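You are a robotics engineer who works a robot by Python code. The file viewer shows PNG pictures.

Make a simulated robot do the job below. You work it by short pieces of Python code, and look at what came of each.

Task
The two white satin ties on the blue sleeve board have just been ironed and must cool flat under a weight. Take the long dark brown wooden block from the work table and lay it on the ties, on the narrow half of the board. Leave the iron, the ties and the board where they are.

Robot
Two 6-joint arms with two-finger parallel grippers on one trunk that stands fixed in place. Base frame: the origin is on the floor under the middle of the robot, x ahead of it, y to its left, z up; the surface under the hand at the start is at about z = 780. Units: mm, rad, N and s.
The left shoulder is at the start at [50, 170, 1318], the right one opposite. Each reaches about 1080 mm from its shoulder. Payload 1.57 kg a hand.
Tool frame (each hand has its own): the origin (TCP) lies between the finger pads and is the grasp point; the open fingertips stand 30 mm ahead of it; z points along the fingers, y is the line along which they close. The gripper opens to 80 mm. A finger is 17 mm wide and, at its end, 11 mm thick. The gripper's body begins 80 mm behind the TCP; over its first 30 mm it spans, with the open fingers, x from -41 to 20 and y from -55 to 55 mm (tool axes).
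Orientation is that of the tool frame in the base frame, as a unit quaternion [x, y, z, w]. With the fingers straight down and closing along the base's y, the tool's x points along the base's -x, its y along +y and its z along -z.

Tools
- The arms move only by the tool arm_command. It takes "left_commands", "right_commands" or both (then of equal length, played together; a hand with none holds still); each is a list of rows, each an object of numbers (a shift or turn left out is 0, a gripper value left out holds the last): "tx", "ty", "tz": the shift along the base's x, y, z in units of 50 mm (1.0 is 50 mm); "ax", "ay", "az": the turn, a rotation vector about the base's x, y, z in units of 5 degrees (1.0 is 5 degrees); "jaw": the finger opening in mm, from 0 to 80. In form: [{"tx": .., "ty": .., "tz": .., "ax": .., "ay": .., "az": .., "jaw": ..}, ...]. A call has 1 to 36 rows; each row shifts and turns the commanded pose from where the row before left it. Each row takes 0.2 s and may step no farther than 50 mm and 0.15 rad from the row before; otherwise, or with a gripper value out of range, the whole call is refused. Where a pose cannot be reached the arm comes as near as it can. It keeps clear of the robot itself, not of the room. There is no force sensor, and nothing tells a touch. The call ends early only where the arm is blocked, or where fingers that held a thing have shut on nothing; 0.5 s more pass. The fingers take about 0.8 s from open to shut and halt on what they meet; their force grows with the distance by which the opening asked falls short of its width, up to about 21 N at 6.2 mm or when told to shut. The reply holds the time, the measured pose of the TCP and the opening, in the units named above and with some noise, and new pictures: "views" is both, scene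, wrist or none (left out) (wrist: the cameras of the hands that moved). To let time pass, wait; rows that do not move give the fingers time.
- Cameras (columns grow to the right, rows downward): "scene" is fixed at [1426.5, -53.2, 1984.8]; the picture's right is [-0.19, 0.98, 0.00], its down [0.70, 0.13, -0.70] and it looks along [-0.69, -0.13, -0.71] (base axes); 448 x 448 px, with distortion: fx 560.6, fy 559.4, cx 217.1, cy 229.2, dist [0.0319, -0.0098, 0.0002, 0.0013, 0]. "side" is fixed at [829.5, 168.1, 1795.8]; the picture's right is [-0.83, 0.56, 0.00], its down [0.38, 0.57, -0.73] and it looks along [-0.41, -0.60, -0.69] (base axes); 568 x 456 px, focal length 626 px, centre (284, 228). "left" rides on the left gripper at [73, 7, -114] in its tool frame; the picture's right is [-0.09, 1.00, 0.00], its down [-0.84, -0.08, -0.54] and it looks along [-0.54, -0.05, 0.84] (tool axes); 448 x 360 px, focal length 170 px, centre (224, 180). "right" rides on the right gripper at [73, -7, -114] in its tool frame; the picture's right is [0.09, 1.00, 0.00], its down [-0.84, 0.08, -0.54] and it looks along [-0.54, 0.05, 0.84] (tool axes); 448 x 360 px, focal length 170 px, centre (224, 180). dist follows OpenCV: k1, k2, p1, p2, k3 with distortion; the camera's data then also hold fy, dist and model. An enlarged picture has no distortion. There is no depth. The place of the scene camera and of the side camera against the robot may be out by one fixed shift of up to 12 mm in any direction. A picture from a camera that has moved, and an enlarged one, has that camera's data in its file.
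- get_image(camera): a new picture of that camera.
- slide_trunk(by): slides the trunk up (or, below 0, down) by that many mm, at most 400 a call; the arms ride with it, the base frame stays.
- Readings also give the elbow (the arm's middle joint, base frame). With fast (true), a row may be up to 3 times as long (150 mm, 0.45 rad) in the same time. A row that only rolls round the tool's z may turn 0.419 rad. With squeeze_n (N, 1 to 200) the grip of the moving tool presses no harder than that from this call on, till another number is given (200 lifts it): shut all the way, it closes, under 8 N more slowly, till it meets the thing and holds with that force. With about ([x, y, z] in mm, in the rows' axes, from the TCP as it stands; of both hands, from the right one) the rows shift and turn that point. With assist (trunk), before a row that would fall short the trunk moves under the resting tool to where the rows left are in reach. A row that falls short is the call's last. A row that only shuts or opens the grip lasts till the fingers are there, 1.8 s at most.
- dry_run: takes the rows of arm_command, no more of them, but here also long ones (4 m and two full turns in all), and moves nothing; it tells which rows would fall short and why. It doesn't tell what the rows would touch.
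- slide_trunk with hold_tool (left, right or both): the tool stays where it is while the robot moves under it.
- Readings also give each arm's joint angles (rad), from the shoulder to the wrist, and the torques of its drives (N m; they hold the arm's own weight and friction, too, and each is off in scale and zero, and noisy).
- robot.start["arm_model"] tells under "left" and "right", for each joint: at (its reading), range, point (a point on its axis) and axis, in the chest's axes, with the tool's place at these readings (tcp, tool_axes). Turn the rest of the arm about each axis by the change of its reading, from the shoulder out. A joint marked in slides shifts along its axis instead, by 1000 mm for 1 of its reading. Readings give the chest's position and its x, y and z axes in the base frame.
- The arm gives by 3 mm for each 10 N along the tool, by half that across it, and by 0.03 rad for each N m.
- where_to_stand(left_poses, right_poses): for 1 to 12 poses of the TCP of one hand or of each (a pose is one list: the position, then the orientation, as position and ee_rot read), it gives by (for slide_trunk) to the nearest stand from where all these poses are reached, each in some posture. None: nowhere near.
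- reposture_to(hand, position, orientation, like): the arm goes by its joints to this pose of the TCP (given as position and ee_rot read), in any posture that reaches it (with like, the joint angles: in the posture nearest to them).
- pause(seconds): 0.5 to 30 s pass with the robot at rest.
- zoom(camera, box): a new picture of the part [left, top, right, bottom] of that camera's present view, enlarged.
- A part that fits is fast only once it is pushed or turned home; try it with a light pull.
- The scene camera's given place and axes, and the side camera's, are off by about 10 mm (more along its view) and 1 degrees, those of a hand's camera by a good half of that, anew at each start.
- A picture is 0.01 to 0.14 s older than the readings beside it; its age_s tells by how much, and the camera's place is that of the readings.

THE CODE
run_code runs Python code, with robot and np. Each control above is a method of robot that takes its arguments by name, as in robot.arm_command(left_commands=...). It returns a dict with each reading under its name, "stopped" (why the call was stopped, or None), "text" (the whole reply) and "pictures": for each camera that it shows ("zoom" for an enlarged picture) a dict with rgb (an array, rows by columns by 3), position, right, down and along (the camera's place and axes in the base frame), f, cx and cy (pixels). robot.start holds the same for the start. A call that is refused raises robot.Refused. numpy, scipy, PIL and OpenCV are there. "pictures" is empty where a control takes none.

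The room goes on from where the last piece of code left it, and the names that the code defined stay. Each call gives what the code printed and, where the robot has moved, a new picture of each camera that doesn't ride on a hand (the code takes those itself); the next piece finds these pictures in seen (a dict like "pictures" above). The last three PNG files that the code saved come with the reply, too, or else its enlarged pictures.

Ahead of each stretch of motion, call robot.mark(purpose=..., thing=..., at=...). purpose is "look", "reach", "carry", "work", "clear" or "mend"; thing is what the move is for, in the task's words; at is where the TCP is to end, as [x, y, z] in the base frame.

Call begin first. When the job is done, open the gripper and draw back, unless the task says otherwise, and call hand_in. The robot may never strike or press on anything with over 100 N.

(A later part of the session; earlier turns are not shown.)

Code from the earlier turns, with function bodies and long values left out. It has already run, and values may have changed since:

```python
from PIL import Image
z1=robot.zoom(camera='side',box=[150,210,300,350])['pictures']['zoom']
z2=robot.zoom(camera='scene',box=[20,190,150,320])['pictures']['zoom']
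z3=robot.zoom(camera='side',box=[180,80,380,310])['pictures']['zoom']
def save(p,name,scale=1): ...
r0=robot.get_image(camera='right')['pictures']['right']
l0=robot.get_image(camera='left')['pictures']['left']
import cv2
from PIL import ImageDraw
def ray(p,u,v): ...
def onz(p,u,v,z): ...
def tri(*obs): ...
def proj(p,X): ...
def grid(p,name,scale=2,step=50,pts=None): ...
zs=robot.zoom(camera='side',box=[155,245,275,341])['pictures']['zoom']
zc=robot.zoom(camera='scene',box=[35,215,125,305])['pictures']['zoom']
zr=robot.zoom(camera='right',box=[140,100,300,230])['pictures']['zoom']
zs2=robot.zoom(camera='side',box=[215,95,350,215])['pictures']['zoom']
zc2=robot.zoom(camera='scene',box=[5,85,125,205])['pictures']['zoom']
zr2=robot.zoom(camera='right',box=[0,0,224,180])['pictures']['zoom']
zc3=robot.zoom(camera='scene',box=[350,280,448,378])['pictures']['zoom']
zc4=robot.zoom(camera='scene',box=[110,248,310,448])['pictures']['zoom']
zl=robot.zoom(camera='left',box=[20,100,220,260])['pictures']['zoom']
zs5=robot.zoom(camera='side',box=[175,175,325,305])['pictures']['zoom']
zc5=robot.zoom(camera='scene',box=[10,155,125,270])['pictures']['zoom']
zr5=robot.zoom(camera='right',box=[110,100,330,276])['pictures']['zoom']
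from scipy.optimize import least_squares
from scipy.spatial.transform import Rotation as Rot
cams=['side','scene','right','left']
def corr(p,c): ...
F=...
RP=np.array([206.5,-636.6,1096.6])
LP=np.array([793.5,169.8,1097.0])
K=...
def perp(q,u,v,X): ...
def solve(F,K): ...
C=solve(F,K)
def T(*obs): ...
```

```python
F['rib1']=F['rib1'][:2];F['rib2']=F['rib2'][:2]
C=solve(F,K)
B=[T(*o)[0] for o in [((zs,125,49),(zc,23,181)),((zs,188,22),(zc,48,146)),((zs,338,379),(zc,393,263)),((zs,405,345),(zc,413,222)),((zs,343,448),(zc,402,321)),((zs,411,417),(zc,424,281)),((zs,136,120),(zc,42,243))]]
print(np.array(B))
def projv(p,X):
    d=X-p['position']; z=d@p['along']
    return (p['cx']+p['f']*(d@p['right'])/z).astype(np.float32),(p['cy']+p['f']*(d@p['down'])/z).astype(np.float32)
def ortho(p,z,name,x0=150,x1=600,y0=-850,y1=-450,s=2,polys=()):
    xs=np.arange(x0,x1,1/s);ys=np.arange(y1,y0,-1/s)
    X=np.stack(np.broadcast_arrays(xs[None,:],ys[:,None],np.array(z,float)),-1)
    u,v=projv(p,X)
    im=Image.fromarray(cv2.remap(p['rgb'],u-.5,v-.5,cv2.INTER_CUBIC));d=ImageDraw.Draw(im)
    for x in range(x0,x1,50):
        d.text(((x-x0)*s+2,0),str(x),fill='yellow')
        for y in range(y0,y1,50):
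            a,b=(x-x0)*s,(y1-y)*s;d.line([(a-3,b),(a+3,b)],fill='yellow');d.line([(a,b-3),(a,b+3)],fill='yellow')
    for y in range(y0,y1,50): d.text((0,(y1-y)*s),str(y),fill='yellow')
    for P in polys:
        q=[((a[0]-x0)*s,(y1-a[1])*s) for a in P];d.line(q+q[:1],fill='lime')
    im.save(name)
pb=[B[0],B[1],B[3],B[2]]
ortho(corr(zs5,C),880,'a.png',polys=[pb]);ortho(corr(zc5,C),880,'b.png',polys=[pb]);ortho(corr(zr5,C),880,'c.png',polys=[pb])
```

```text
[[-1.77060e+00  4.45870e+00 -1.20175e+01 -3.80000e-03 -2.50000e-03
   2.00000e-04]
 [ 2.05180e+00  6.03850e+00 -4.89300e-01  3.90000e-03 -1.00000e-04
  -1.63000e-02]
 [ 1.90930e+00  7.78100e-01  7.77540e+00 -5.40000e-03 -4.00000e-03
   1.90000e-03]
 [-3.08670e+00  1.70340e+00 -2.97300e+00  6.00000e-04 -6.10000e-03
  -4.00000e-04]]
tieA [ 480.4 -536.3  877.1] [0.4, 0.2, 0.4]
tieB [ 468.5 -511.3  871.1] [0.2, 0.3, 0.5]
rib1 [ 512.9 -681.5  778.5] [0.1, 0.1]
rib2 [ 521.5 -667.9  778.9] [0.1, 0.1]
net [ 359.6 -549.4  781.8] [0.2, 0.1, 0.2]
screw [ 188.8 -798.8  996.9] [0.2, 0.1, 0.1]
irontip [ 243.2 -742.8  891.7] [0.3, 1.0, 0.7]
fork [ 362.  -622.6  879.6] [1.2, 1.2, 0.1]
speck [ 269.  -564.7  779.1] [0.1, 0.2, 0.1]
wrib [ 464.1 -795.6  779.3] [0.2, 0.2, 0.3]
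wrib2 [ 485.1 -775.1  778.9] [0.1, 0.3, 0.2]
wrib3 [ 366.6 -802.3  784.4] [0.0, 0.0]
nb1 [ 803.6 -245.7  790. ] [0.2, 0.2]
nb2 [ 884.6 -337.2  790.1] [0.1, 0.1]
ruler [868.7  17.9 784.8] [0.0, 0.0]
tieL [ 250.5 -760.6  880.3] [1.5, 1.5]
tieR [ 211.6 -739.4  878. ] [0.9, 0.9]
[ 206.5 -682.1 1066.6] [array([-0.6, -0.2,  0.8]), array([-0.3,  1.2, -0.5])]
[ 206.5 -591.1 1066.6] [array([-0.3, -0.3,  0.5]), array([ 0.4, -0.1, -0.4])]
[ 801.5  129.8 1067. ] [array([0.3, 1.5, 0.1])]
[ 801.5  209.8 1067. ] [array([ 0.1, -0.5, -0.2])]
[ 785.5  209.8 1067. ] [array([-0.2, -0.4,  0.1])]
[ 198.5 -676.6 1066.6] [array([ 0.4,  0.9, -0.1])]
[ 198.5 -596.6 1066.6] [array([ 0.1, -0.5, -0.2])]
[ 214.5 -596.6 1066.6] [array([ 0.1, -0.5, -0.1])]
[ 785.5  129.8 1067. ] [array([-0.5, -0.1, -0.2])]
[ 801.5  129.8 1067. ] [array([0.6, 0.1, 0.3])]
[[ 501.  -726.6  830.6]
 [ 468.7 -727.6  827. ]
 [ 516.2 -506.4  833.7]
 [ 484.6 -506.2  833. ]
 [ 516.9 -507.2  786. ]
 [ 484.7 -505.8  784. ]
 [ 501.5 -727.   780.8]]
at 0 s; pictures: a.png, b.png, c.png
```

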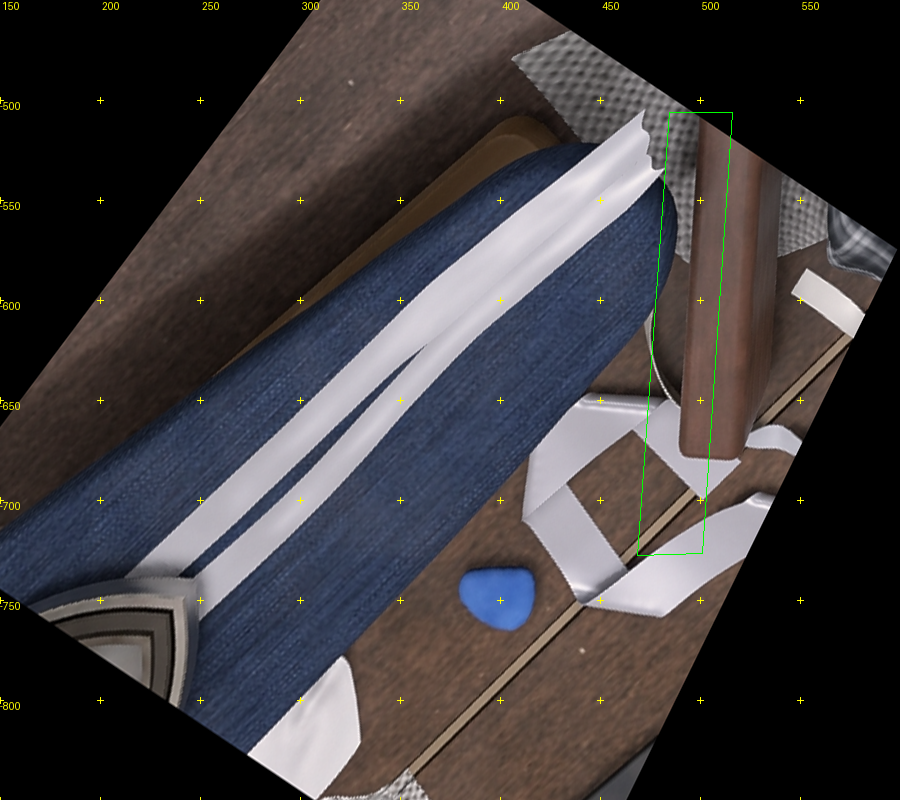

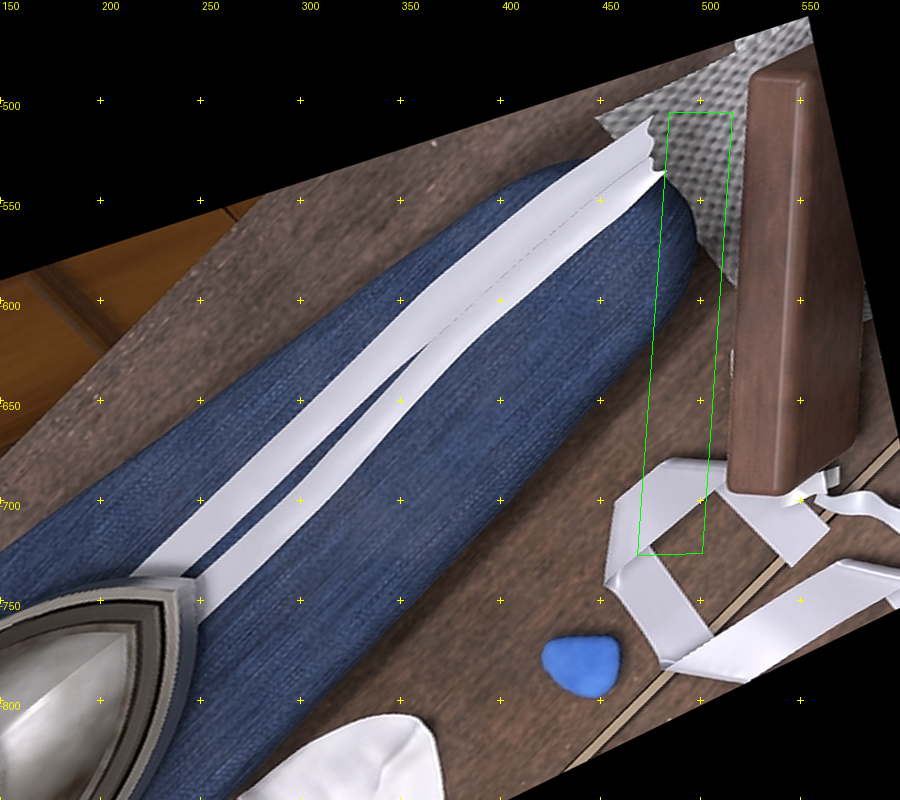

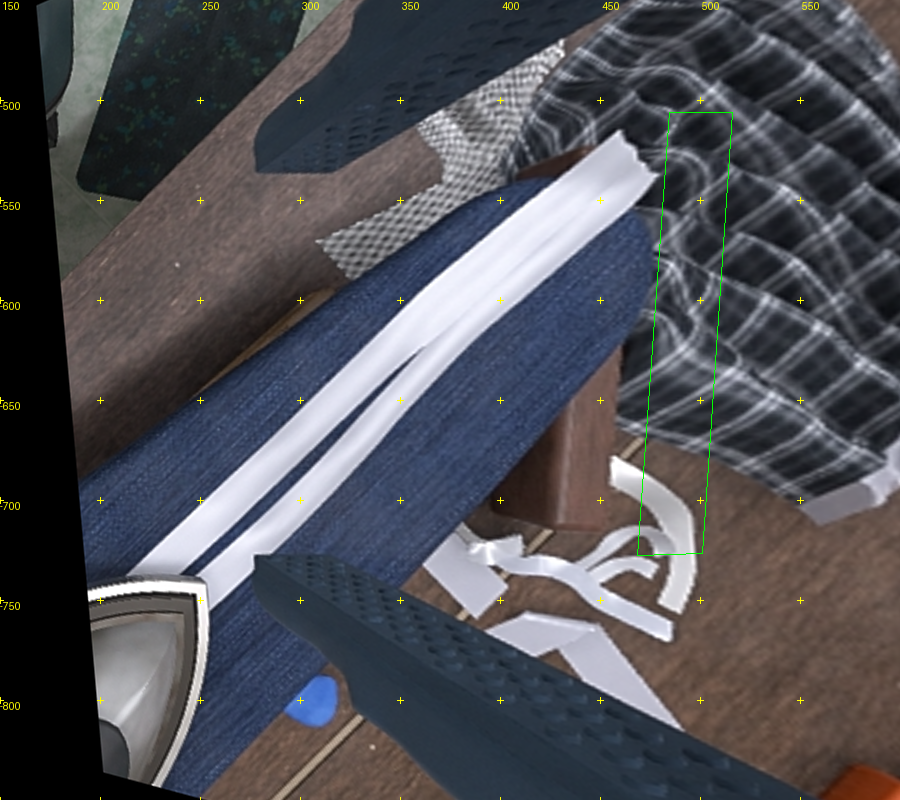

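```python
from scipy.optimize import minimize_scalar
def raymin(sdf,p,u,v,z):
    q=corr(p,C);o,d=ray(q,u,v);t0=(z-o[2])/d[2]
    ts=t0+np.arange(-120,120,0.5);return sdf(o+ts[:,None]*d).min()
# block: rounded box
def blk_sdf(a):
    cx,cy,cz,yaw,pit,L,W,H,r=a
    R=Rot.from_euler('ZY',[yaw,pit]).as_matrix()
    def f(X):
        q=np.abs((X-[cx,cy,cz])@R)-(np.array([L,W,H])/2-r)
        return np.linalg.norm(np.maximum(q,0),axis=1)+np.minimum(q.max(1),0)-r
    return f
bs=[(zs,u/2,v/2) for u,v in [(252,105),(262,88),(310,68),(362,50),(385,58),(428,114),(500,222),(572,328),(680,492),(790,662),(810,695),(816,760),(820,825),(808,846),(750,872),(697,889),(672,875),(610,779),(545,675),(470,557),(390,431),(320,322),(272,240),(260,170)]]+\
   [(zc,u/2,v/2) for u,v in [(49,370),(70,330),(90,301),(108,295),(155,304),(300,334),(455,366),(650,406),(812,441),(828,456),(838,510),(845,555),(830,595),(812,630),(790,637),(700,618),(560,588),(420,558),(300,533),(180,506),(92,486),(78,470),(62,420)]]
S=least_squares(lambda a:[raymin(blk_sdf(a),*o,805) for o in bs],[492.6,-616.5,807,1.5,0,222,33,50,5],x_scale=[1,1,1,.01,.01,1,1,1,1],diff_step=None)
BL=S.x;print('block',BL.round(3),np.degrees(BL[3:5]),np.abs(S.fun).max())
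def brd_sdf(a):
    cx,cy,yaw,R0,tap,r,zt=a
    ax=np.array([np.cos(yaw),np.sin(yaw)]);n=np.array([-ax[1],ax[0]])
    def f(X):
        P=X[:,:2]-[cx,cy];s=P@ax;t=np.abs(P@n)
        d2=np.where(s*np.cos(tap)-t*np.sin(tap)>0,np.hypot(s,t),s*np.sin(tap)+t*np.cos(tap))-R0
        return np.hypot(np.maximum(d2+r,0),X[:,2]-(zt-r))-r
    return f
ds=[(zs5,u/2,v/2) for u,v in [(543,2),(500,132),(450,278),(402,430),(374,515),(350,605),(343,660),(352,720),(380,770),(420,800),(610,790),(660,755),(700,700),(760,590),(840,430),(920,270),(1000,118),(1058,5)]]+\
 [(zc5,u/2,v/2) for u,v in [(110,110),(165,190),(250,310),(350,445),(450,570),(520,655),(570,700),(620,719),(680,723),(720,714),(803,610),(806,570),(795,520),(750,410),(700,305),(630,160),(560,10)]]+\
 [(zr,u/2,v/2) for u,v in [(180,422),(240,474),(330,545),(410,604),(470,646),(520,662),(570,660),(638,575),(632,530),(600,470),(550,385),(480,275),(420,180),(360,90),(305,5)]]
S=least_squares(lambda a:[raymin(brd_sdf(list(a)+[878.5]),*o,865) for o in ds],[437,-578,0.76,47,0.1,12],x_scale=[1,1,.01,1,.01,1])
BD=list(S.x)+[878.5];print('board',np.round(BD,3),np.degrees(BD[2]),S.fun.round(1))
print('table corner',onz(corr(zl,C),400,77,780))
print(robot.dry_run(right_commands=[{'tx':284/50,'ty':-0.3,'az':86/5},{'tz':-275/50}])['text'])
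```

```text
block [ 4.92773e+02 -6.16936e+02  8.06729e+02  1.50100e+00 -2.20000e-02
  2.25524e+02  3.53820e+01  5.38060e+01  8.20200e+00] [86.00299413 -1.25389847] 0.7199957910669035
board [ 4.29449e+02 -5.86535e+02  7.26000e-01  5.34230e+01  1.02000e-01
  1.19530e+01  8.78500e+02] 41.587554439192125 [-2.1 -1.4 -0.2 -0.2  0.1 -1.1 -3.2 -2.5  0.3  1.7  0.1  0.1  0.8  1.4
  0.3 -0.9 -1.  -1.5 -1.2  0.4  2.   2.4  0.7 -0.9 -1.5 -0.4  1.3  1.9
 -3.6 -2.   1.5  3.   2.1  0.5 -0.4  0.3  2.   2.2  0.9 -0.1  1.2  2.8
 -3.3 -2.3 -0.1  1.2  1.   0.9 -0.1 -0.4]
table corner [850.4064946   92.81290783 780.        ]
right hand would fall short: row 2 (row 2: the arm can't take that pose from this posture; short by 275.0 mm and 0.0 rad; no clear posture reaches the last pose from here; with assist the robot looks for a place from which the rows are in reach)
at 0 s; pictures: scene, side
```

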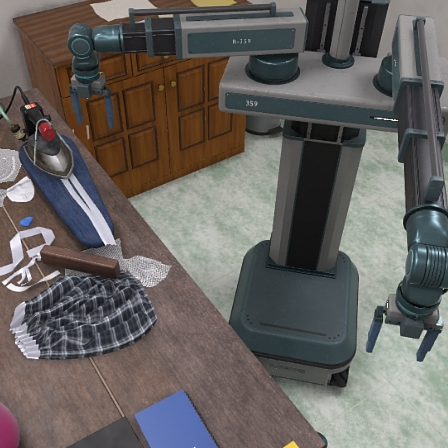

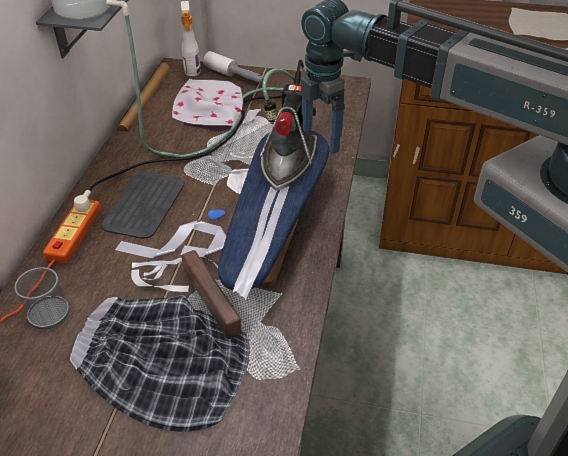

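```python
def brd_d2(a,P):
    cx,cy,yaw,R0,tap,r,rc,h=a
    ax=np.array([np.cos(yaw),np.sin(yaw)]);n=np.array([-ax[1],ax[0]])
    P=P-[cx,cy];s=P@ax;t=np.maximum(np.abs(P@n)-(R0-rc),0)
    return np.where(s*np.cos(tap)-t*np.sin(tap)>0,np.hypot(s,t),s*np.sin(tap)+t*np.cos(tap))-rc
def brd_sdf(a):
    r=a[5];h=a[7]
    def f(X):
        d2=brd_d2(a,X[:,:2]); zc_=878.5-h
        return (np.hypot(np.maximum(d2+r,0)/r,(X[:,2]-zc_)/h)-1)*(r+h)/2
    return f
S=least_squares(lambda a:[raymin(brd_sdf(a),*o,865) for o in ds],[437,-578,0.73,52,0.1,12,42,12],x_scale=[1,1,.01,1,.01,1,1,1])
BD=S.x;print('board',np.round(BD,3),np.degrees(BD[2]),S.fun.round(1))
bax=np.array([np.cos(BL[3]),np.sin(BL[3])]);bn=np.array([-bax[1],bax[0]])
for s in range(-70,100,10):
    P=BL[:2]+s*bax+bn*17.7
    print(s,P.round(1),brd_d2(BD,np.array([P,P+bn*20,P+bn*28])).round(1))
for tz in [0.1,0.2,0.5,-0.5]:
    print(tz,robot.dry_run(right_commands=[{'tx':.3,'tz':tz}])['text'])
zf=robot.zoom(camera='scene',box=[40,15,160,135])['pictures']['zoom'];zf['cam']='scene'
zg=robot.zoom(camera='side',box=[240,0,440,160])['pictures']['zoom'];zg['cam']='side'
pts=[RP+[8,sg*w,h] for sg in(1,-1) for w in (40,50,60) for h in (-30,0,30,60,80)]
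grid(corr(zf,C),'a.png',step=0,pts=pts);grid(corr(zg,C),'b.png',step=0,pts=pts)
```

```text
board [ 4.21984e+02 -5.93210e+02  7.26000e-01  5.57530e+01  9.90000e-02
  4.63762e+02  7.77220e+01  9.84000e+00] 41.580426868925066 [-1.4 -1.1 -0.7 -0.8 -0.6 -1.4 -1.9 -1.3 -0.5 -0.9  1.9  1.6  0.6  0.8
  0.4 -0.2 -0.1 -0.2 -0.2  0.6  1.3  1.3  0.3 -0.6  0.8  1.4  1.  -0.6
 -1.5 -1.3 -0.   0.9  0.5 -0.2 -0.5  0.3  1.3  1.3  0.4  0.8  1.5  0.2
 -2.1 -1.3 -0.3  0.4  0.4  0.4  0.  -0.1]
-70 [ 470.2 -685.5] [42.2 26.6 20.4]
-60 [ 470.9 -675.6] [36.  20.4 14.1]
-50 [ 471.6 -665.6] [29.7 14.1  7.9]
-40 [ 472.3 -655.6] [23.5  7.9  1.6]
-30 [ 473.  -645.6] [17.2  1.6 -4.6]
-20 [ 473.7 -635.7] [ 11.   -4.7 -10.9]
-10 [ 474.4 -625.7] [  5.2 -10.9 -17.2]
0 [ 475.1 -615.7] [  0.4 -17.  -23.4]
10 [ 475.8 -605.7] [ -3.4 -22.  -29.1]
20 [ 476.5 -595.8] [ -6.1 -25.5 -33.2]
30 [ 477.2 -585.8] [ -7.3 -27.3 -35.3]
40 [ 477.9 -575.8] [ -7.2 -27.1 -35.1]
50 [ 478.6 -565.8] [ -5.7 -25.  -29.8]
60 [ 479.3 -555.8] [ -2.8 -18.  -20. ]
70 [ 480.  -545.9] [  1.2  -8.5 -10.2]
80 [ 480.7 -535.9] [ 8.2  1.2 -0.3]
90 [ 481.4 -525.9] [17.2 11.   9.6]
0.1 right hand would fall short: row 1 (row 1: the arm can't take that pose from this posture; short by 12.0 mm and 0.0 rad; no clear posture reaches the last pose from here; with assist the robot looks for a place from which the rows are in reach)
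0.2 right hand would fall short: row 1 (row 1: the arm can't take that pose from this posture; short by 17.0 mm and 0.0 rad; no clear posture reaches the last pose from here; with assist the robot looks for a place from which the rows are in reach)
0.5 right hand would fall short: row 1 (row 1: the arm can't take that pose from this posture; short by 29.0 mm and 0.0 rad; no clear posture reaches the last pose from here; with assist the robot looks for a place from which the rows are in reach)
-0.5 right hand would fall short: row 1 (row 1: the arm can't take that pose from this posture; short by 29.0 mm and 0.0 rad; no clear posture reaches the last pose from here; with assist the robot looks for a place from which the rows are in reach)
at 0 s; pictures: scene, side, a.png, b.png
```

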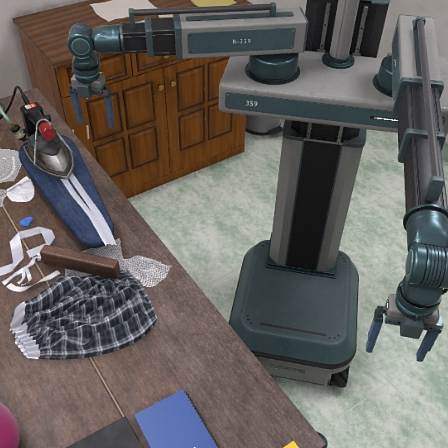

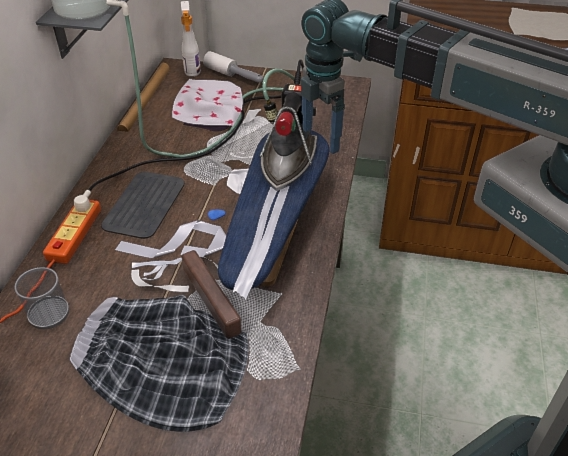

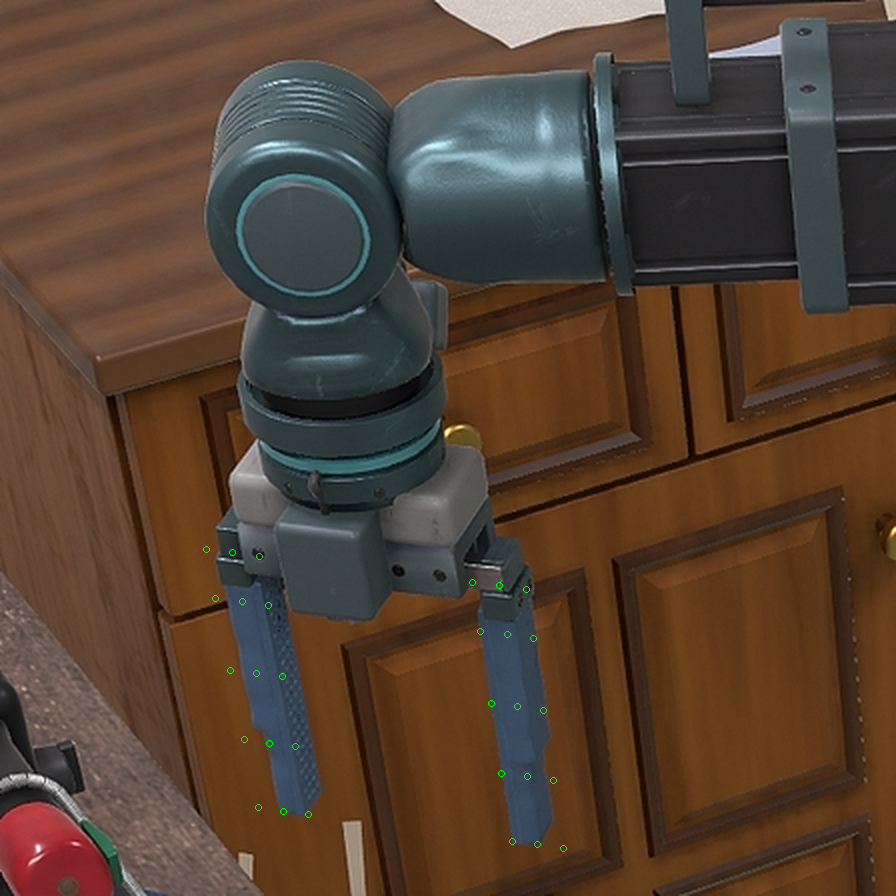

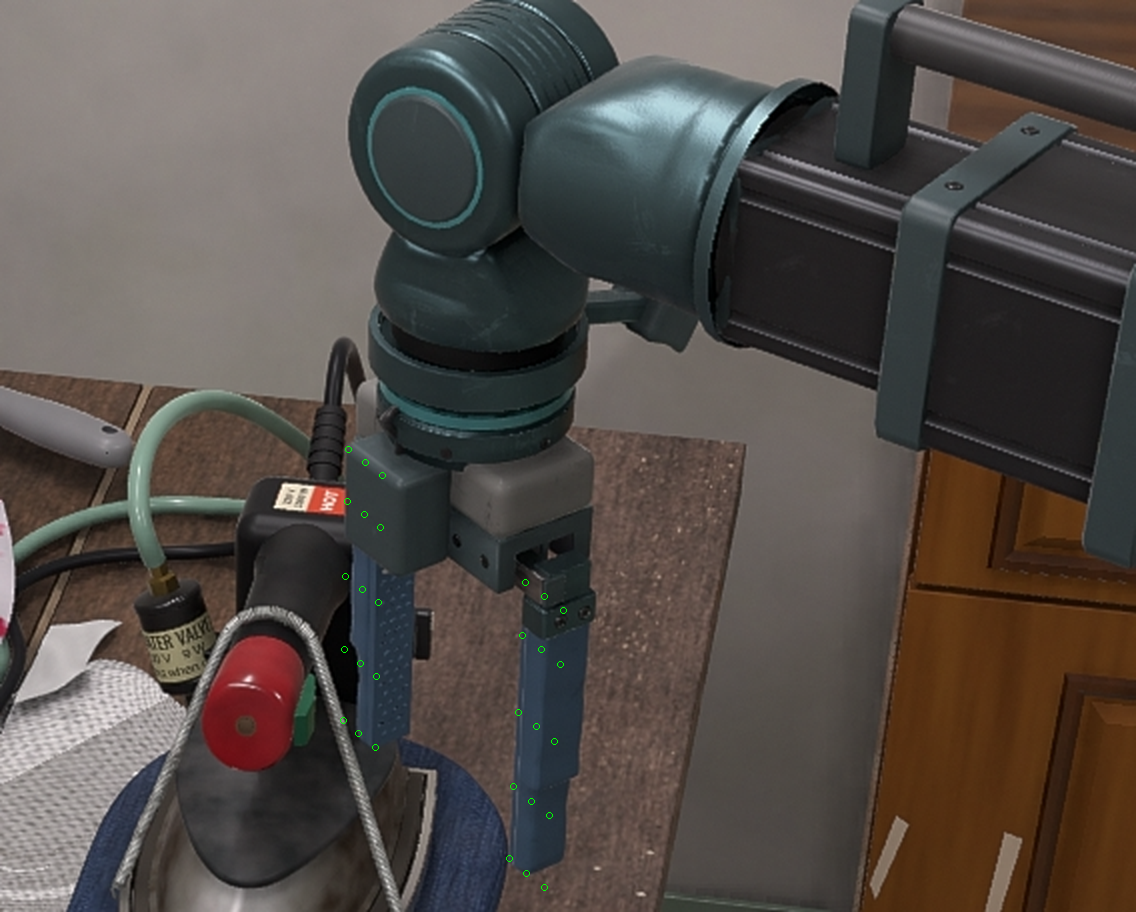

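```python
def Rtool(yaw,tilt):
    a=np.array([np.cos(yaw),np.sin(yaw),0]);up=np.array([0,0,1.])
    z=a*np.sin(tilt)-up*np.cos(tilt); x=a*np.cos(tilt)+up*np.sin(tilt)
    return Rot.from_matrix(np.array([x,np.cross(z,x),z]).T)
def ease(n):
    t=np.linspace(0,1,n+1);return t*t*(3-2*t)
def mkrows(Ps,Rs,jaws=None):
    rows=[]
    for i in range(1,len(Ps)):
        d=(np.array(Ps[i])-Ps[i-1])/50;w=np.degrees((Rs[i]*Rs[i-1].inv()).as_rotvec())/5
        r=dict(tx=d[0],ty=d[1],tz=d[2],ax=w[0],ay=w[1],az=w[2]);r={k:float(v) for k,v in r.items()}
        if jaws is not None and jaws[i] is not None: r['jaw']=float(jaws[i])
        rows.append(r)
    return rows
TILT=np.radians(30);YB=BL[3]
hov=BL[:2]-64*bax
e=ease(19)
Ps=[np.r_[RP[:2]+(hov-RP[:2])*t,RP[2]+220*(1-np.cos(TILT*t))] for t in e]
Rs=[Rtool(np.pi+(YB-np.pi)*t,TILT*t) for t in e]
print(Rs[0].as_quat(),Ps[-1],Rs[-1].as_quat())
rows1=mkrows(Ps,Rs,[None]*8+[48]*12)
print(max(np.linalg.norm([r['ax'],r['ay'],r['az']]) for r in rows1)*np.radians(5))
print(robot.dry_run(right_commands=rows1)['text'])
YP=np.radians(43.5);pax=np.array([np.cos(YP),np.sin(YP)])
z=Ps[-1][2]
g=np.r_[BL[:2]-31*bax,z];o=g+np.r_[-bn*20,0];pl=np.r_[np.array([354,-625])-31*pax,z]
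more=mkrows([Ps[-1],g,o,pl],[Rs[-1]]*3+[Rtool(YP,TILT)])
print(robot.dry_run(right_commands=rows1+more)['text'])
sc=dict(seen['scene']);sc['cam']='scene';sc=corr(sc,C)
print('left tips low',proj(sc,[802,114,760]),proj(sc,[802,225,760]))
print('cabinet',onz(sc,130,196,0),onz(sc,245,152,0))
print('drawers',onz(corr(l0,C),198,141,0),onz(corr(l0,C),267,192,0))
print('table edge',onz(sc,200,275,780),onz(sc,310,420,780),onz(sc,115,187,780))
print('ribbon arc',onz(corr(zs,C),260,68,785),onz(corr(zs,C),297,110,785))
```

```text
[ 6.123234e-17  1.000000e+00  0.000000e+00 -0.000000e+00] [ 488.31196758 -680.78029104 1126.07441117] [ 0.70641622  0.65877829  0.18928365 -0.17651911]
0.13581994088925606
every row is in reach
every row is in reach
left tips low [337.56413321 426.13666379] [387.80116119 436.2462135 ]
cabinet [-642.91504555 -920.42157186    0.        ] [-1147.53619754  -390.79511887     0.        ]
drawers [1134.36859734  -65.42400446    0.        ] [1653.51450559  459.69833656    0.        ]
table edge [ 448.05114468 -286.13388653  780.        ] [810.8855599  50.0205967 780.       ] [ 142.02628239 -638.69285658  780.        ]
ribbon arc [ 439.04986846 -720.18522751  785.        ] [ 437.8179733  -686.85518188  785.        ]
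at 0 s; pictures: scene, side
```

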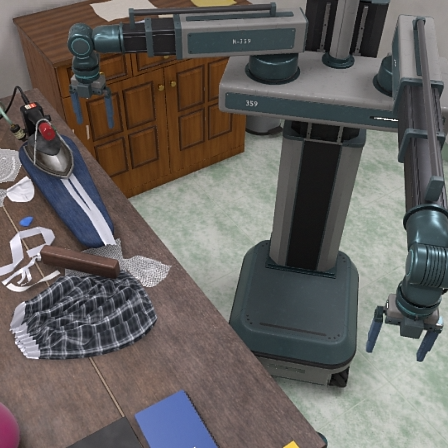

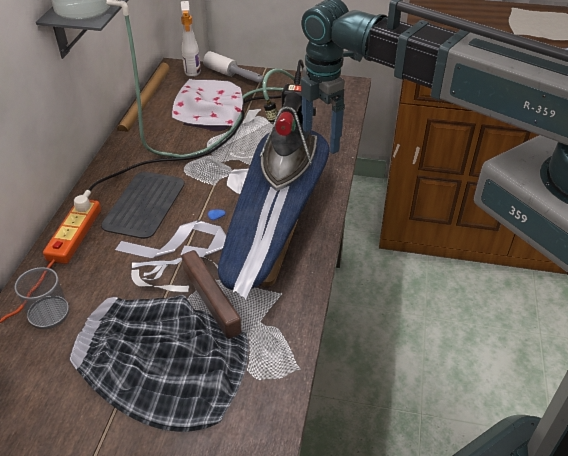

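```python
G=np.r_[BL[:2]-31*bax,821]
robot.mark(purpose='reach',thing='long dark brown wooden block',at=[float(v) for v in G])
r=robot.arm_command(right_commands=rows1,views='wrist')
print(r['text'],r['stopped'])
h1=r['pictures']['right'];h1['cam']='right'
if r['stopped'] is None and np.linalg.norm(np.array(r['right_position'])-Ps[-1])<8:
    r=robot.slide_trunk(by=-185);print(r['text'])
h2=robot.get_image(camera='right')['pictures']['right'];h2['cam']='right'
h2z=robot.zoom(camera='right',box=[144,90,304,250])['pictures']['zoom'];h2z['cam']='right'
def blkpts(a,top=True):
    R=Rot.from_euler('ZY',a[3:5]).as_matrix()
    return [a[:3]+R@[s,n*a[6]/2,a[7]/2-8] for s in np.linspace(-a[5]/2,a[5]/2,7) for n in (-1,1)]
grid(corr(h2,C),'a.png',step=0,pts=blkpts(BL));grid(corr(h2z,C),'b.png',pts=blkpts(BL))
```

```text
time_s: 4.5
left_position: [793.3, 169.3, 1096.5]
left_ee_rot: [0.001, 1.0, 0.0, -0.001]
left_grip_width: 80.0
left_joint angles: [0.0, 0.0, 0.159, 0.183, 0.0, -1.571, 0.0]
left_joint torques: [0.08, -0.02, 0.02, 0.31, -0.01, -0.02, -0.01]
left_elbow: [692.4, 171.4, 1320.6]
right_position: [488.1, -682.0, 1126.9]
right_ee_rot: [0.706, 0.659, 0.188, -0.178]
right_grip_width: 47.8
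right_joint angles: [0.965, 0.0, 0.183, 0.171, 0.342, -1.974, 0.745]
right_joint torques: [0.42, 0.15, -0.38, -0.17, 0.3, -0.36, -0.02]
right_elbow: [421.9, -707.6, 1318.7]
right joints allow a turn about the tool's z of: [2.269, -0.175]
trunk travel left (down, up): [-823.0, 147.0]
chest position: [2.1, -1.7, 1317.8]
chest axes: [[1.0, 0.0, -0.0013], [0.0, 1.0, 0.0009], [0.0013, -0.0009, 1.0]] None
time_s: 7.1
left_position: [794.0, 169.2, 912.7]
left_ee_rot: [0.001, 1.0, 0.0, -0.001]
left_grip_width: 80.0
left_joint angles: [0.0, 0.0, 0.159, 0.183, 0.0, -1.571, 0.0]
left_joint torques: [-0.15, -0.02, -0.24, -0.18, 0.02, -0.02, 0.02]
left_elbow: [687.0, 171.6, 1133.0]
right_position: [487.3, -681.8, 940.3]
right_ee_rot: [0.706, 0.66, 0.189, -0.177]
right_grip_width: 47.8
right_joint angles: [0.965, 0.0, 0.182, 0.171, 0.346, -1.972, 0.744]
right_joint torques: [-0.19, 0.12, 0.12, 0.24, 0.3, -0.35, 0.02]
right_elbow: [422.0, -706.9, 1132.3]
trunk travel left (down, up): [-638.0, 332.0]
chest position: [0.5, -0.2, 1132.6]
chest axes: [[1.0, 0.0, -0.0013], [0.0, 1.0, 0.0009], [0.0013, -0.0009, 1.0]]
at 7 s; pictures: scene, side, a.png, b.png
```

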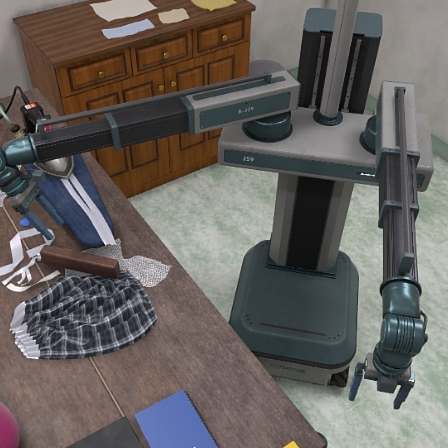

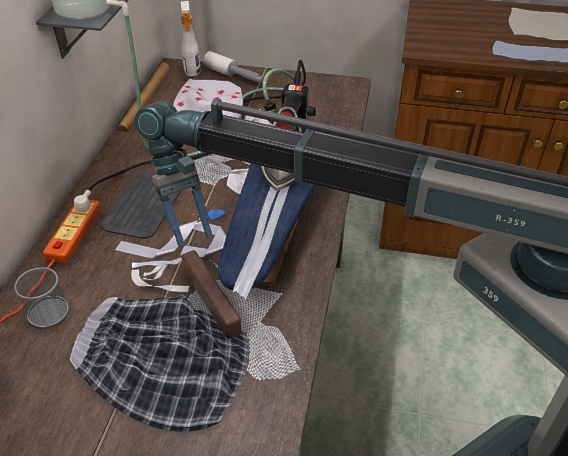

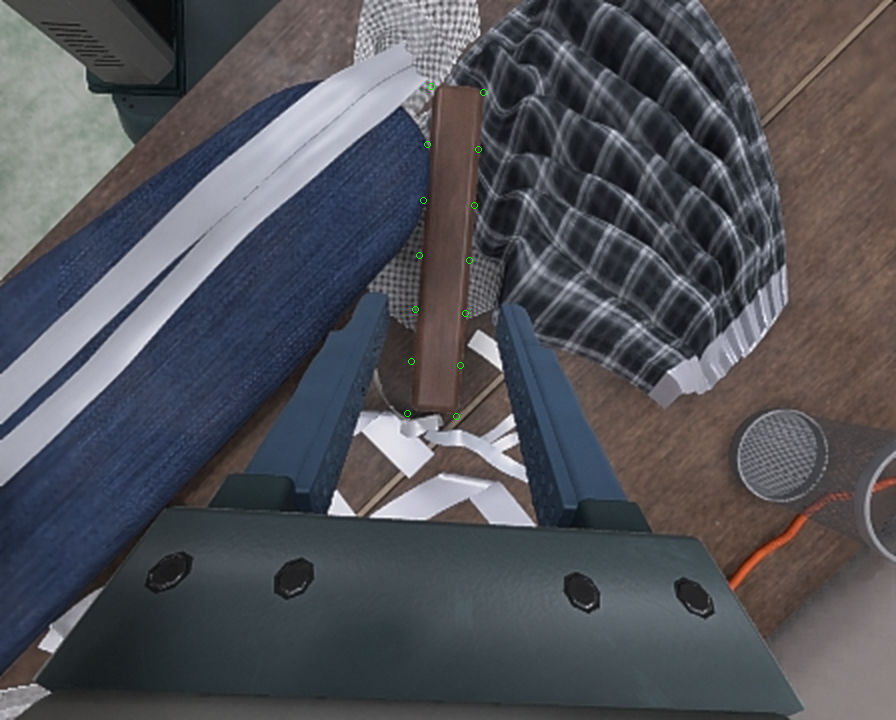

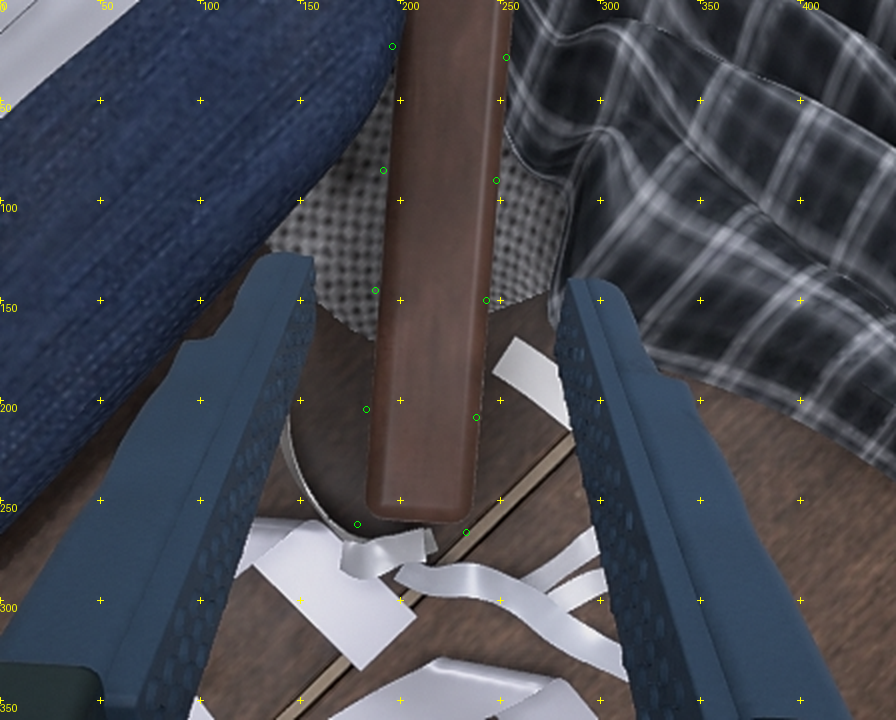

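```python
h2b=robot.zoom(camera='right',box=[130,10,290,170])['pictures']['zoom'];h2b['cam']='right'
grid(corr(h2b,C),'a.png');grid(corr(h1,C),'b.png',step=0,pts=blkpts(BL))
q=corr(h2z,C);print(q['position'],corr(h2,C)['position'],corr(h2b,C)['position'])
def sn(X): return np.array([(X[:2]-BL[:2])@bax,(X[:2]-BL[:2])@bn]).round(1)
for u,v in [(366,497),(377,340),(395,90),(473,505),(489,312),(506,100),(420,521)]: print('blk',sn(onz(q,u/2,v/2,826)))
for u,v in [(396,70),(370,122),(330,180),(270,243),(180,335),(70,455)]: print('brd',sn(onz(q,u/2,v/2,866)))
print('tcp',sn(np.array(r['right_position'])))
```

```text
[ 485.37800757 -675.84557659 1069.27037874] [ 485.37800757 -675.84557659 1069.27037874] [ 485.37800757 -675.84557659 1069.27037874]
blk [-103.4   15.7]
blk [-53.4  15.9]
blk [24.1 16.1]
blk [-103.5  -18.7]
blk [-41.7 -18.7]
blk [ 24.3 -18.5]
blk [-109.9   -2.1]
brd [15.5 14.1]
brd [ 1.7 19.8]
brd [-14.   29.1]
brd [-31.5  43.4]
brd [-57.2  65. ]
brd [-90.7  91.3]
tcp [-65.1   0.9]
at 7 s; pictures: a.png, b.png
```

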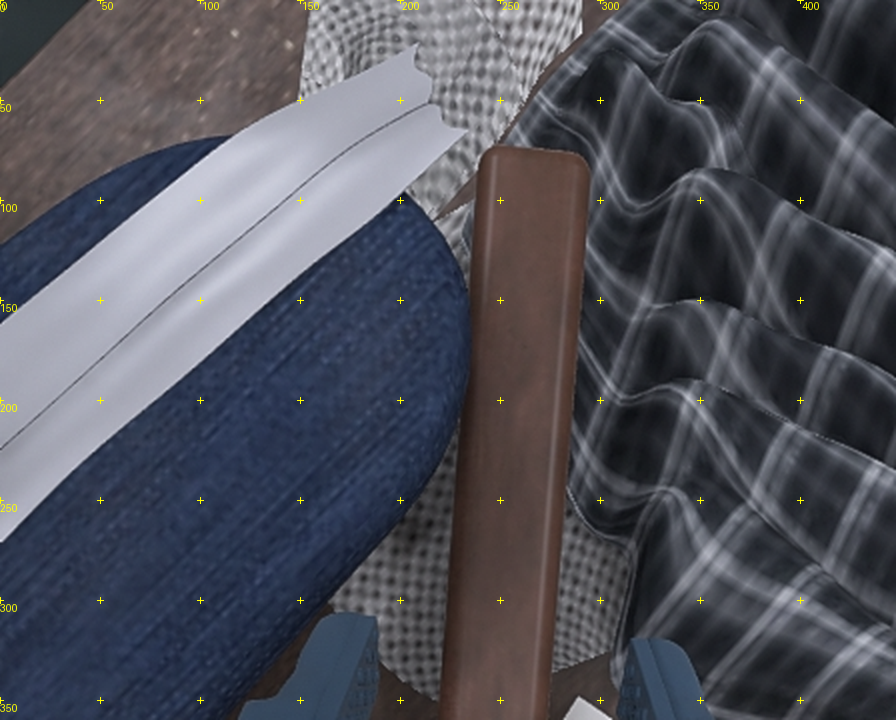

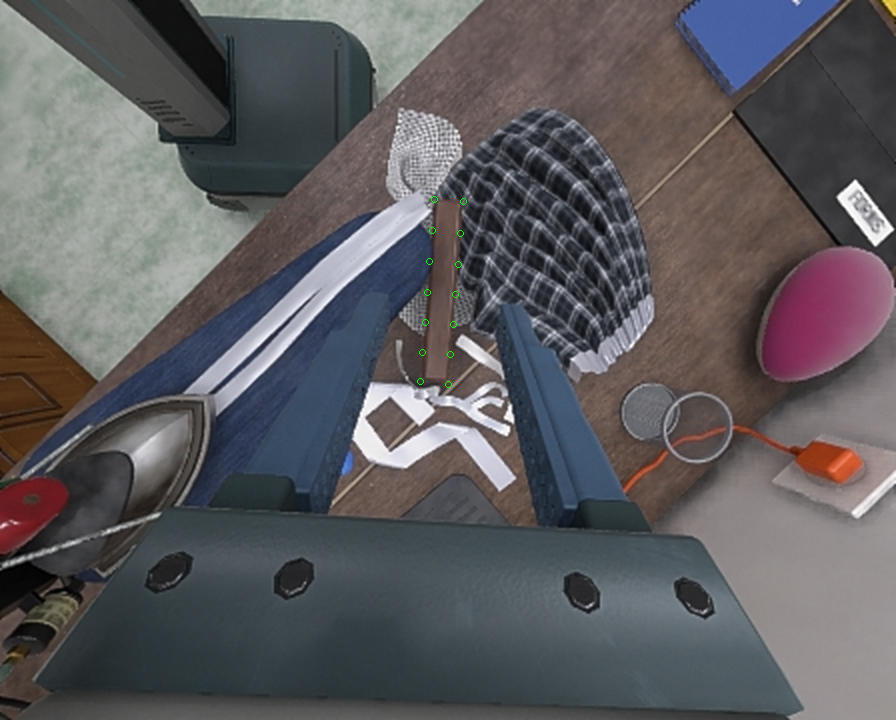

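```python
G=np.r_[BL[:2]-30*bax-1.4*bn,821]
robot.mark(purpose='reach',thing='long dark brown wooden block',at=[float(v) for v in G])
r=robot.slide_trunk(by=-120);print(r['right_position'],r['right_ee_rot'],r['stopped'],r['left_position'])
cur=np.array([487.7,-681.9]);Rg=Rs[-1]
d=G[:2]-cur
rows=mkrows([np.r_[d*t,0] for t in ease(4)],[Rg]*5)
if r['stopped'] is None:
    r=robot.arm_command(right_commands=rows,views='wrist');print(r['text'])
    h3=r['pictures']['right'];h3['cam']='right'
    grid(corr(h3,C),'a.png',step=0,pts=blkpts(BL))
grid(robot.zoom(camera='side',box=[140,190,300,345])['pictures']['zoom'],'b.png',step=0)
grid(robot.zoom(camera='scene',box=[10,180,140,310])['pictures']['zoom'],'c.png',step=0)
```

```text
[487.5, -682.8, 821.7] [0.706, 0.659, 0.189, -0.177] None [792.5, 169.4, 792.4]
time_s: 10.6
left_position: [792.6, 169.3, 792.3]
left_ee_rot: [0.001, 1.0, 0.0, -0.001]
left_grip_width: 80.0
left_joint angles: [0.0, 0.0, 0.159, 0.183, 0.0, -1.571, 0.0]
left_joint torques: [0.02, -0.01, -0.14, -0.14, -0.01, -0.02, -0.01]
left_elbow: [691.8, 171.2, 1011.8]
right_position: [491.4, -646.4, 820.8]
right_ee_rot: [0.706, 0.659, 0.189, -0.177]
right_grip_width: 47.8
right_joint angles: [0.934, 0.0, 0.169, 0.159, 0.358, -1.962, 0.775]
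right_joint torques: [0.48, 0.16, -0.35, -0.25, 0.35, -0.45, 0.0]
right_elbow: [422.8, -674.5, 1010.8]
right joints allow a turn about the tool's z of: [2.094, -0.175]
trunk travel left (down, up): [-518.0, 452.0]
chest position: [1.2, -1.0, 1013.0]
chest axes: [[1.0, 0.0, -0.0014], [0.0, 1.0, 0.0009], [0.0014, -0.0009, 1.0]]
at 11 s; pictures: scene, side, a.png, b.png, c.png
```

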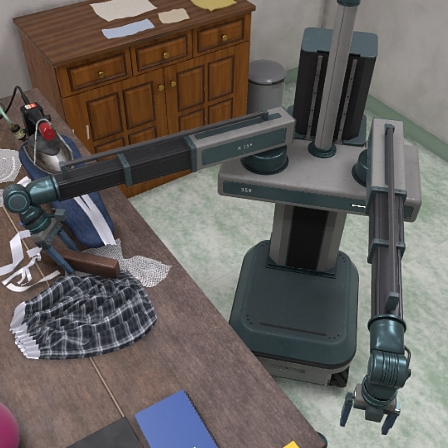

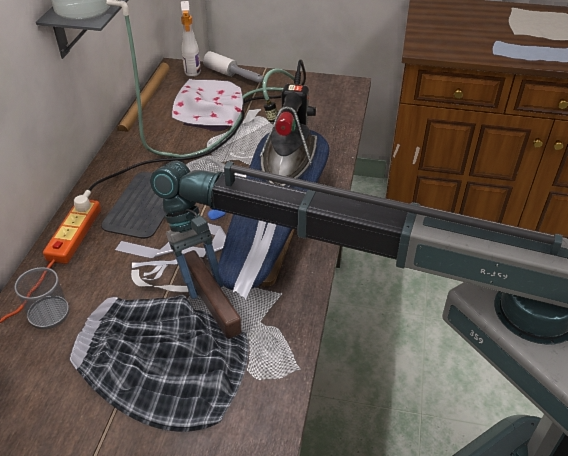

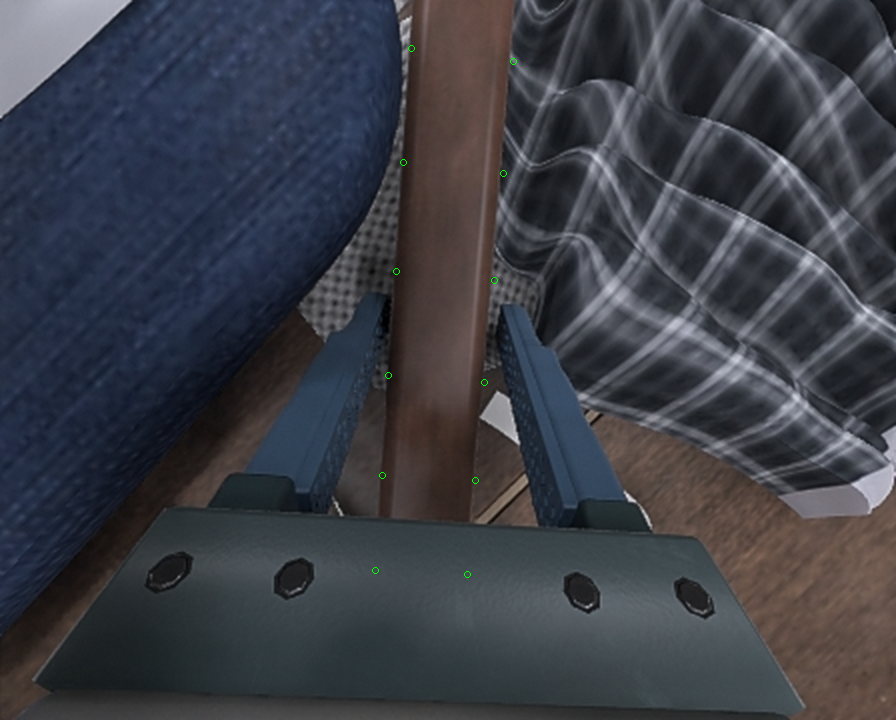

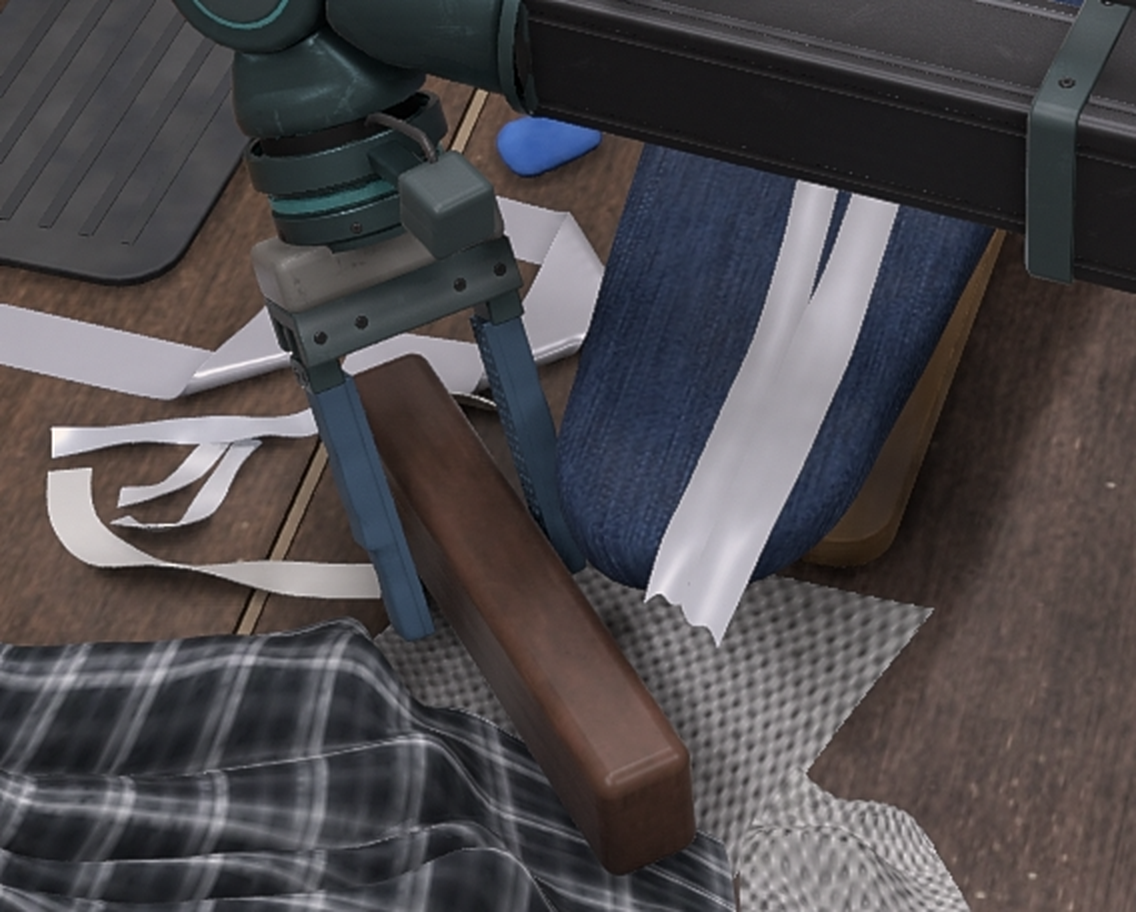

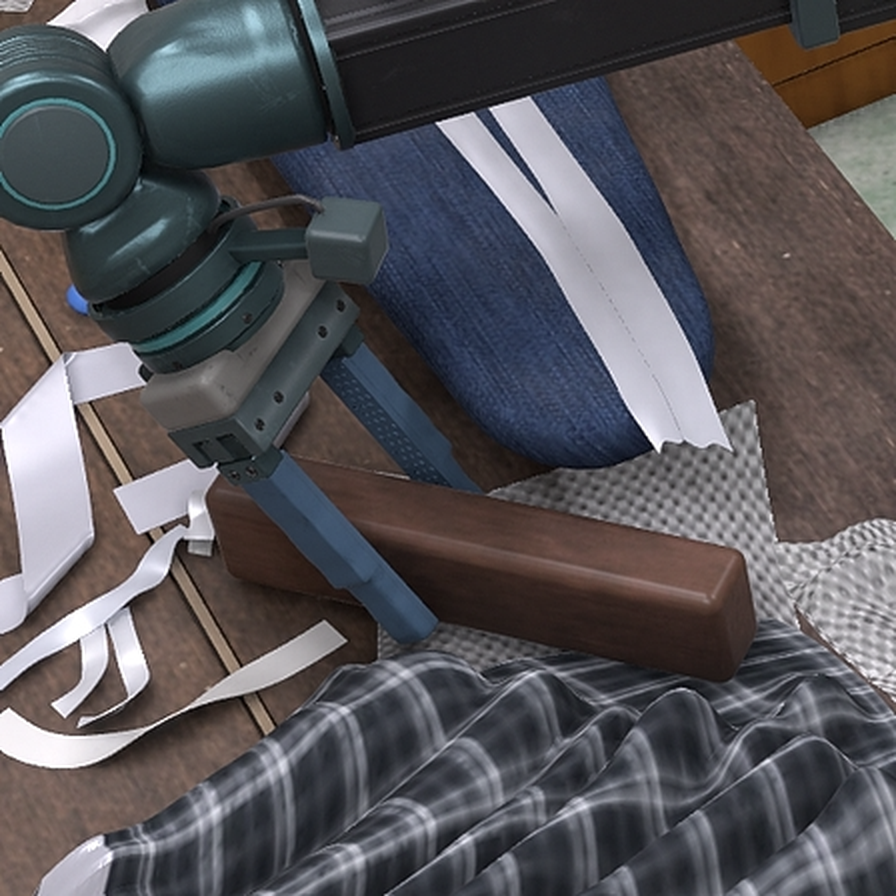

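```python
r=robot.arm_command(right_commands=[{'jaw':0}],views='wrist');print(r['right_grip_width'],r['right_position'],r['right_joint torques'],r['stopped'])
h4=r['pictures']['right'];h4['cam']='right'
PL=np.r_[np.array([354,-625])-32*pax,919]
if 28<r['right_grip_width']<38:
    robot.mark(purpose='carry',thing='long dark brown wooden block',at=[float(v) for v in PL])
    r=robot.slide_trunk(by=12);print(r['right_grip_width'],r['right_position'],r['right_joint torques'],r['stopped'])
    r=robot.arm_command(right_commands=mkrows([np.r_[-bn*14*t,0] for t in ease(3)],[Rg]*4),views='wrist');print(r['text'])
    h5=r['pictures']['right'];h5['cam']='right'
    grid(h5,'a.png',step=0)
s5=robot.zoom(camera='side',box=[140,190,300,345])['pictures']['zoom'];grid(s5,'b.png',step=0)
c5=robot.zoom(camera='scene',box=[10,180,140,310])['pictures']['zoom'];grid(c5,'c.png',step=0)
```

```text
35.0 [491.3, -646.3, 822.2] [0.23, 0.13, -0.61, -0.15, 0.26, -0.52, 0.02] None
35.0 [490.5, -646.8, 833.1] [-0.18, 0.17, -0.2, 0.14, 0.66, -0.82, 0.01] None
time_s: 13.6
left_position: [793.8, 170.3, 804.5]
left_ee_rot: [0.001, 1.0, 0.0, -0.001]
left_grip_width: 80.0
left_joint angles: [0.0, 0.0, 0.159, 0.183, 0.0, -1.571, 0.0]
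left_joint torques: [0.04, 0.0, -0.31, -0.04, -0.02, -0.01, -0.01]
left_elbow: [691.7, 168.2, 1026.8]
right_position: [504.7, -646.4, 833.8]
right_ee_rot: [0.706, 0.659, 0.188, -0.179]
right_grip_width: 35.0
right_joint angles: [0.92, 0.0, 0.175, 0.164, 0.363, -1.96, 0.791]
right_joint torques: [-0.16, 0.16, -0.5, -0.37, 0.61, -0.69, 0.01]
right_elbow: [436.3, -677.8, 1024.1]
right joints allow a turn about the tool's z of: [2.094, -0.175]
trunk travel left (down, up): [-530.0, 440.0]
chest position: [1.8, 0.1, 1025.7]
chest axes: [[1.0, 0.0, -0.0016], [0.0, 1.0, 0.0011], [0.0016, -0.0011, 1.0]]
at 14 s; pictures: scene, side, a.png, b.png, c.png
```

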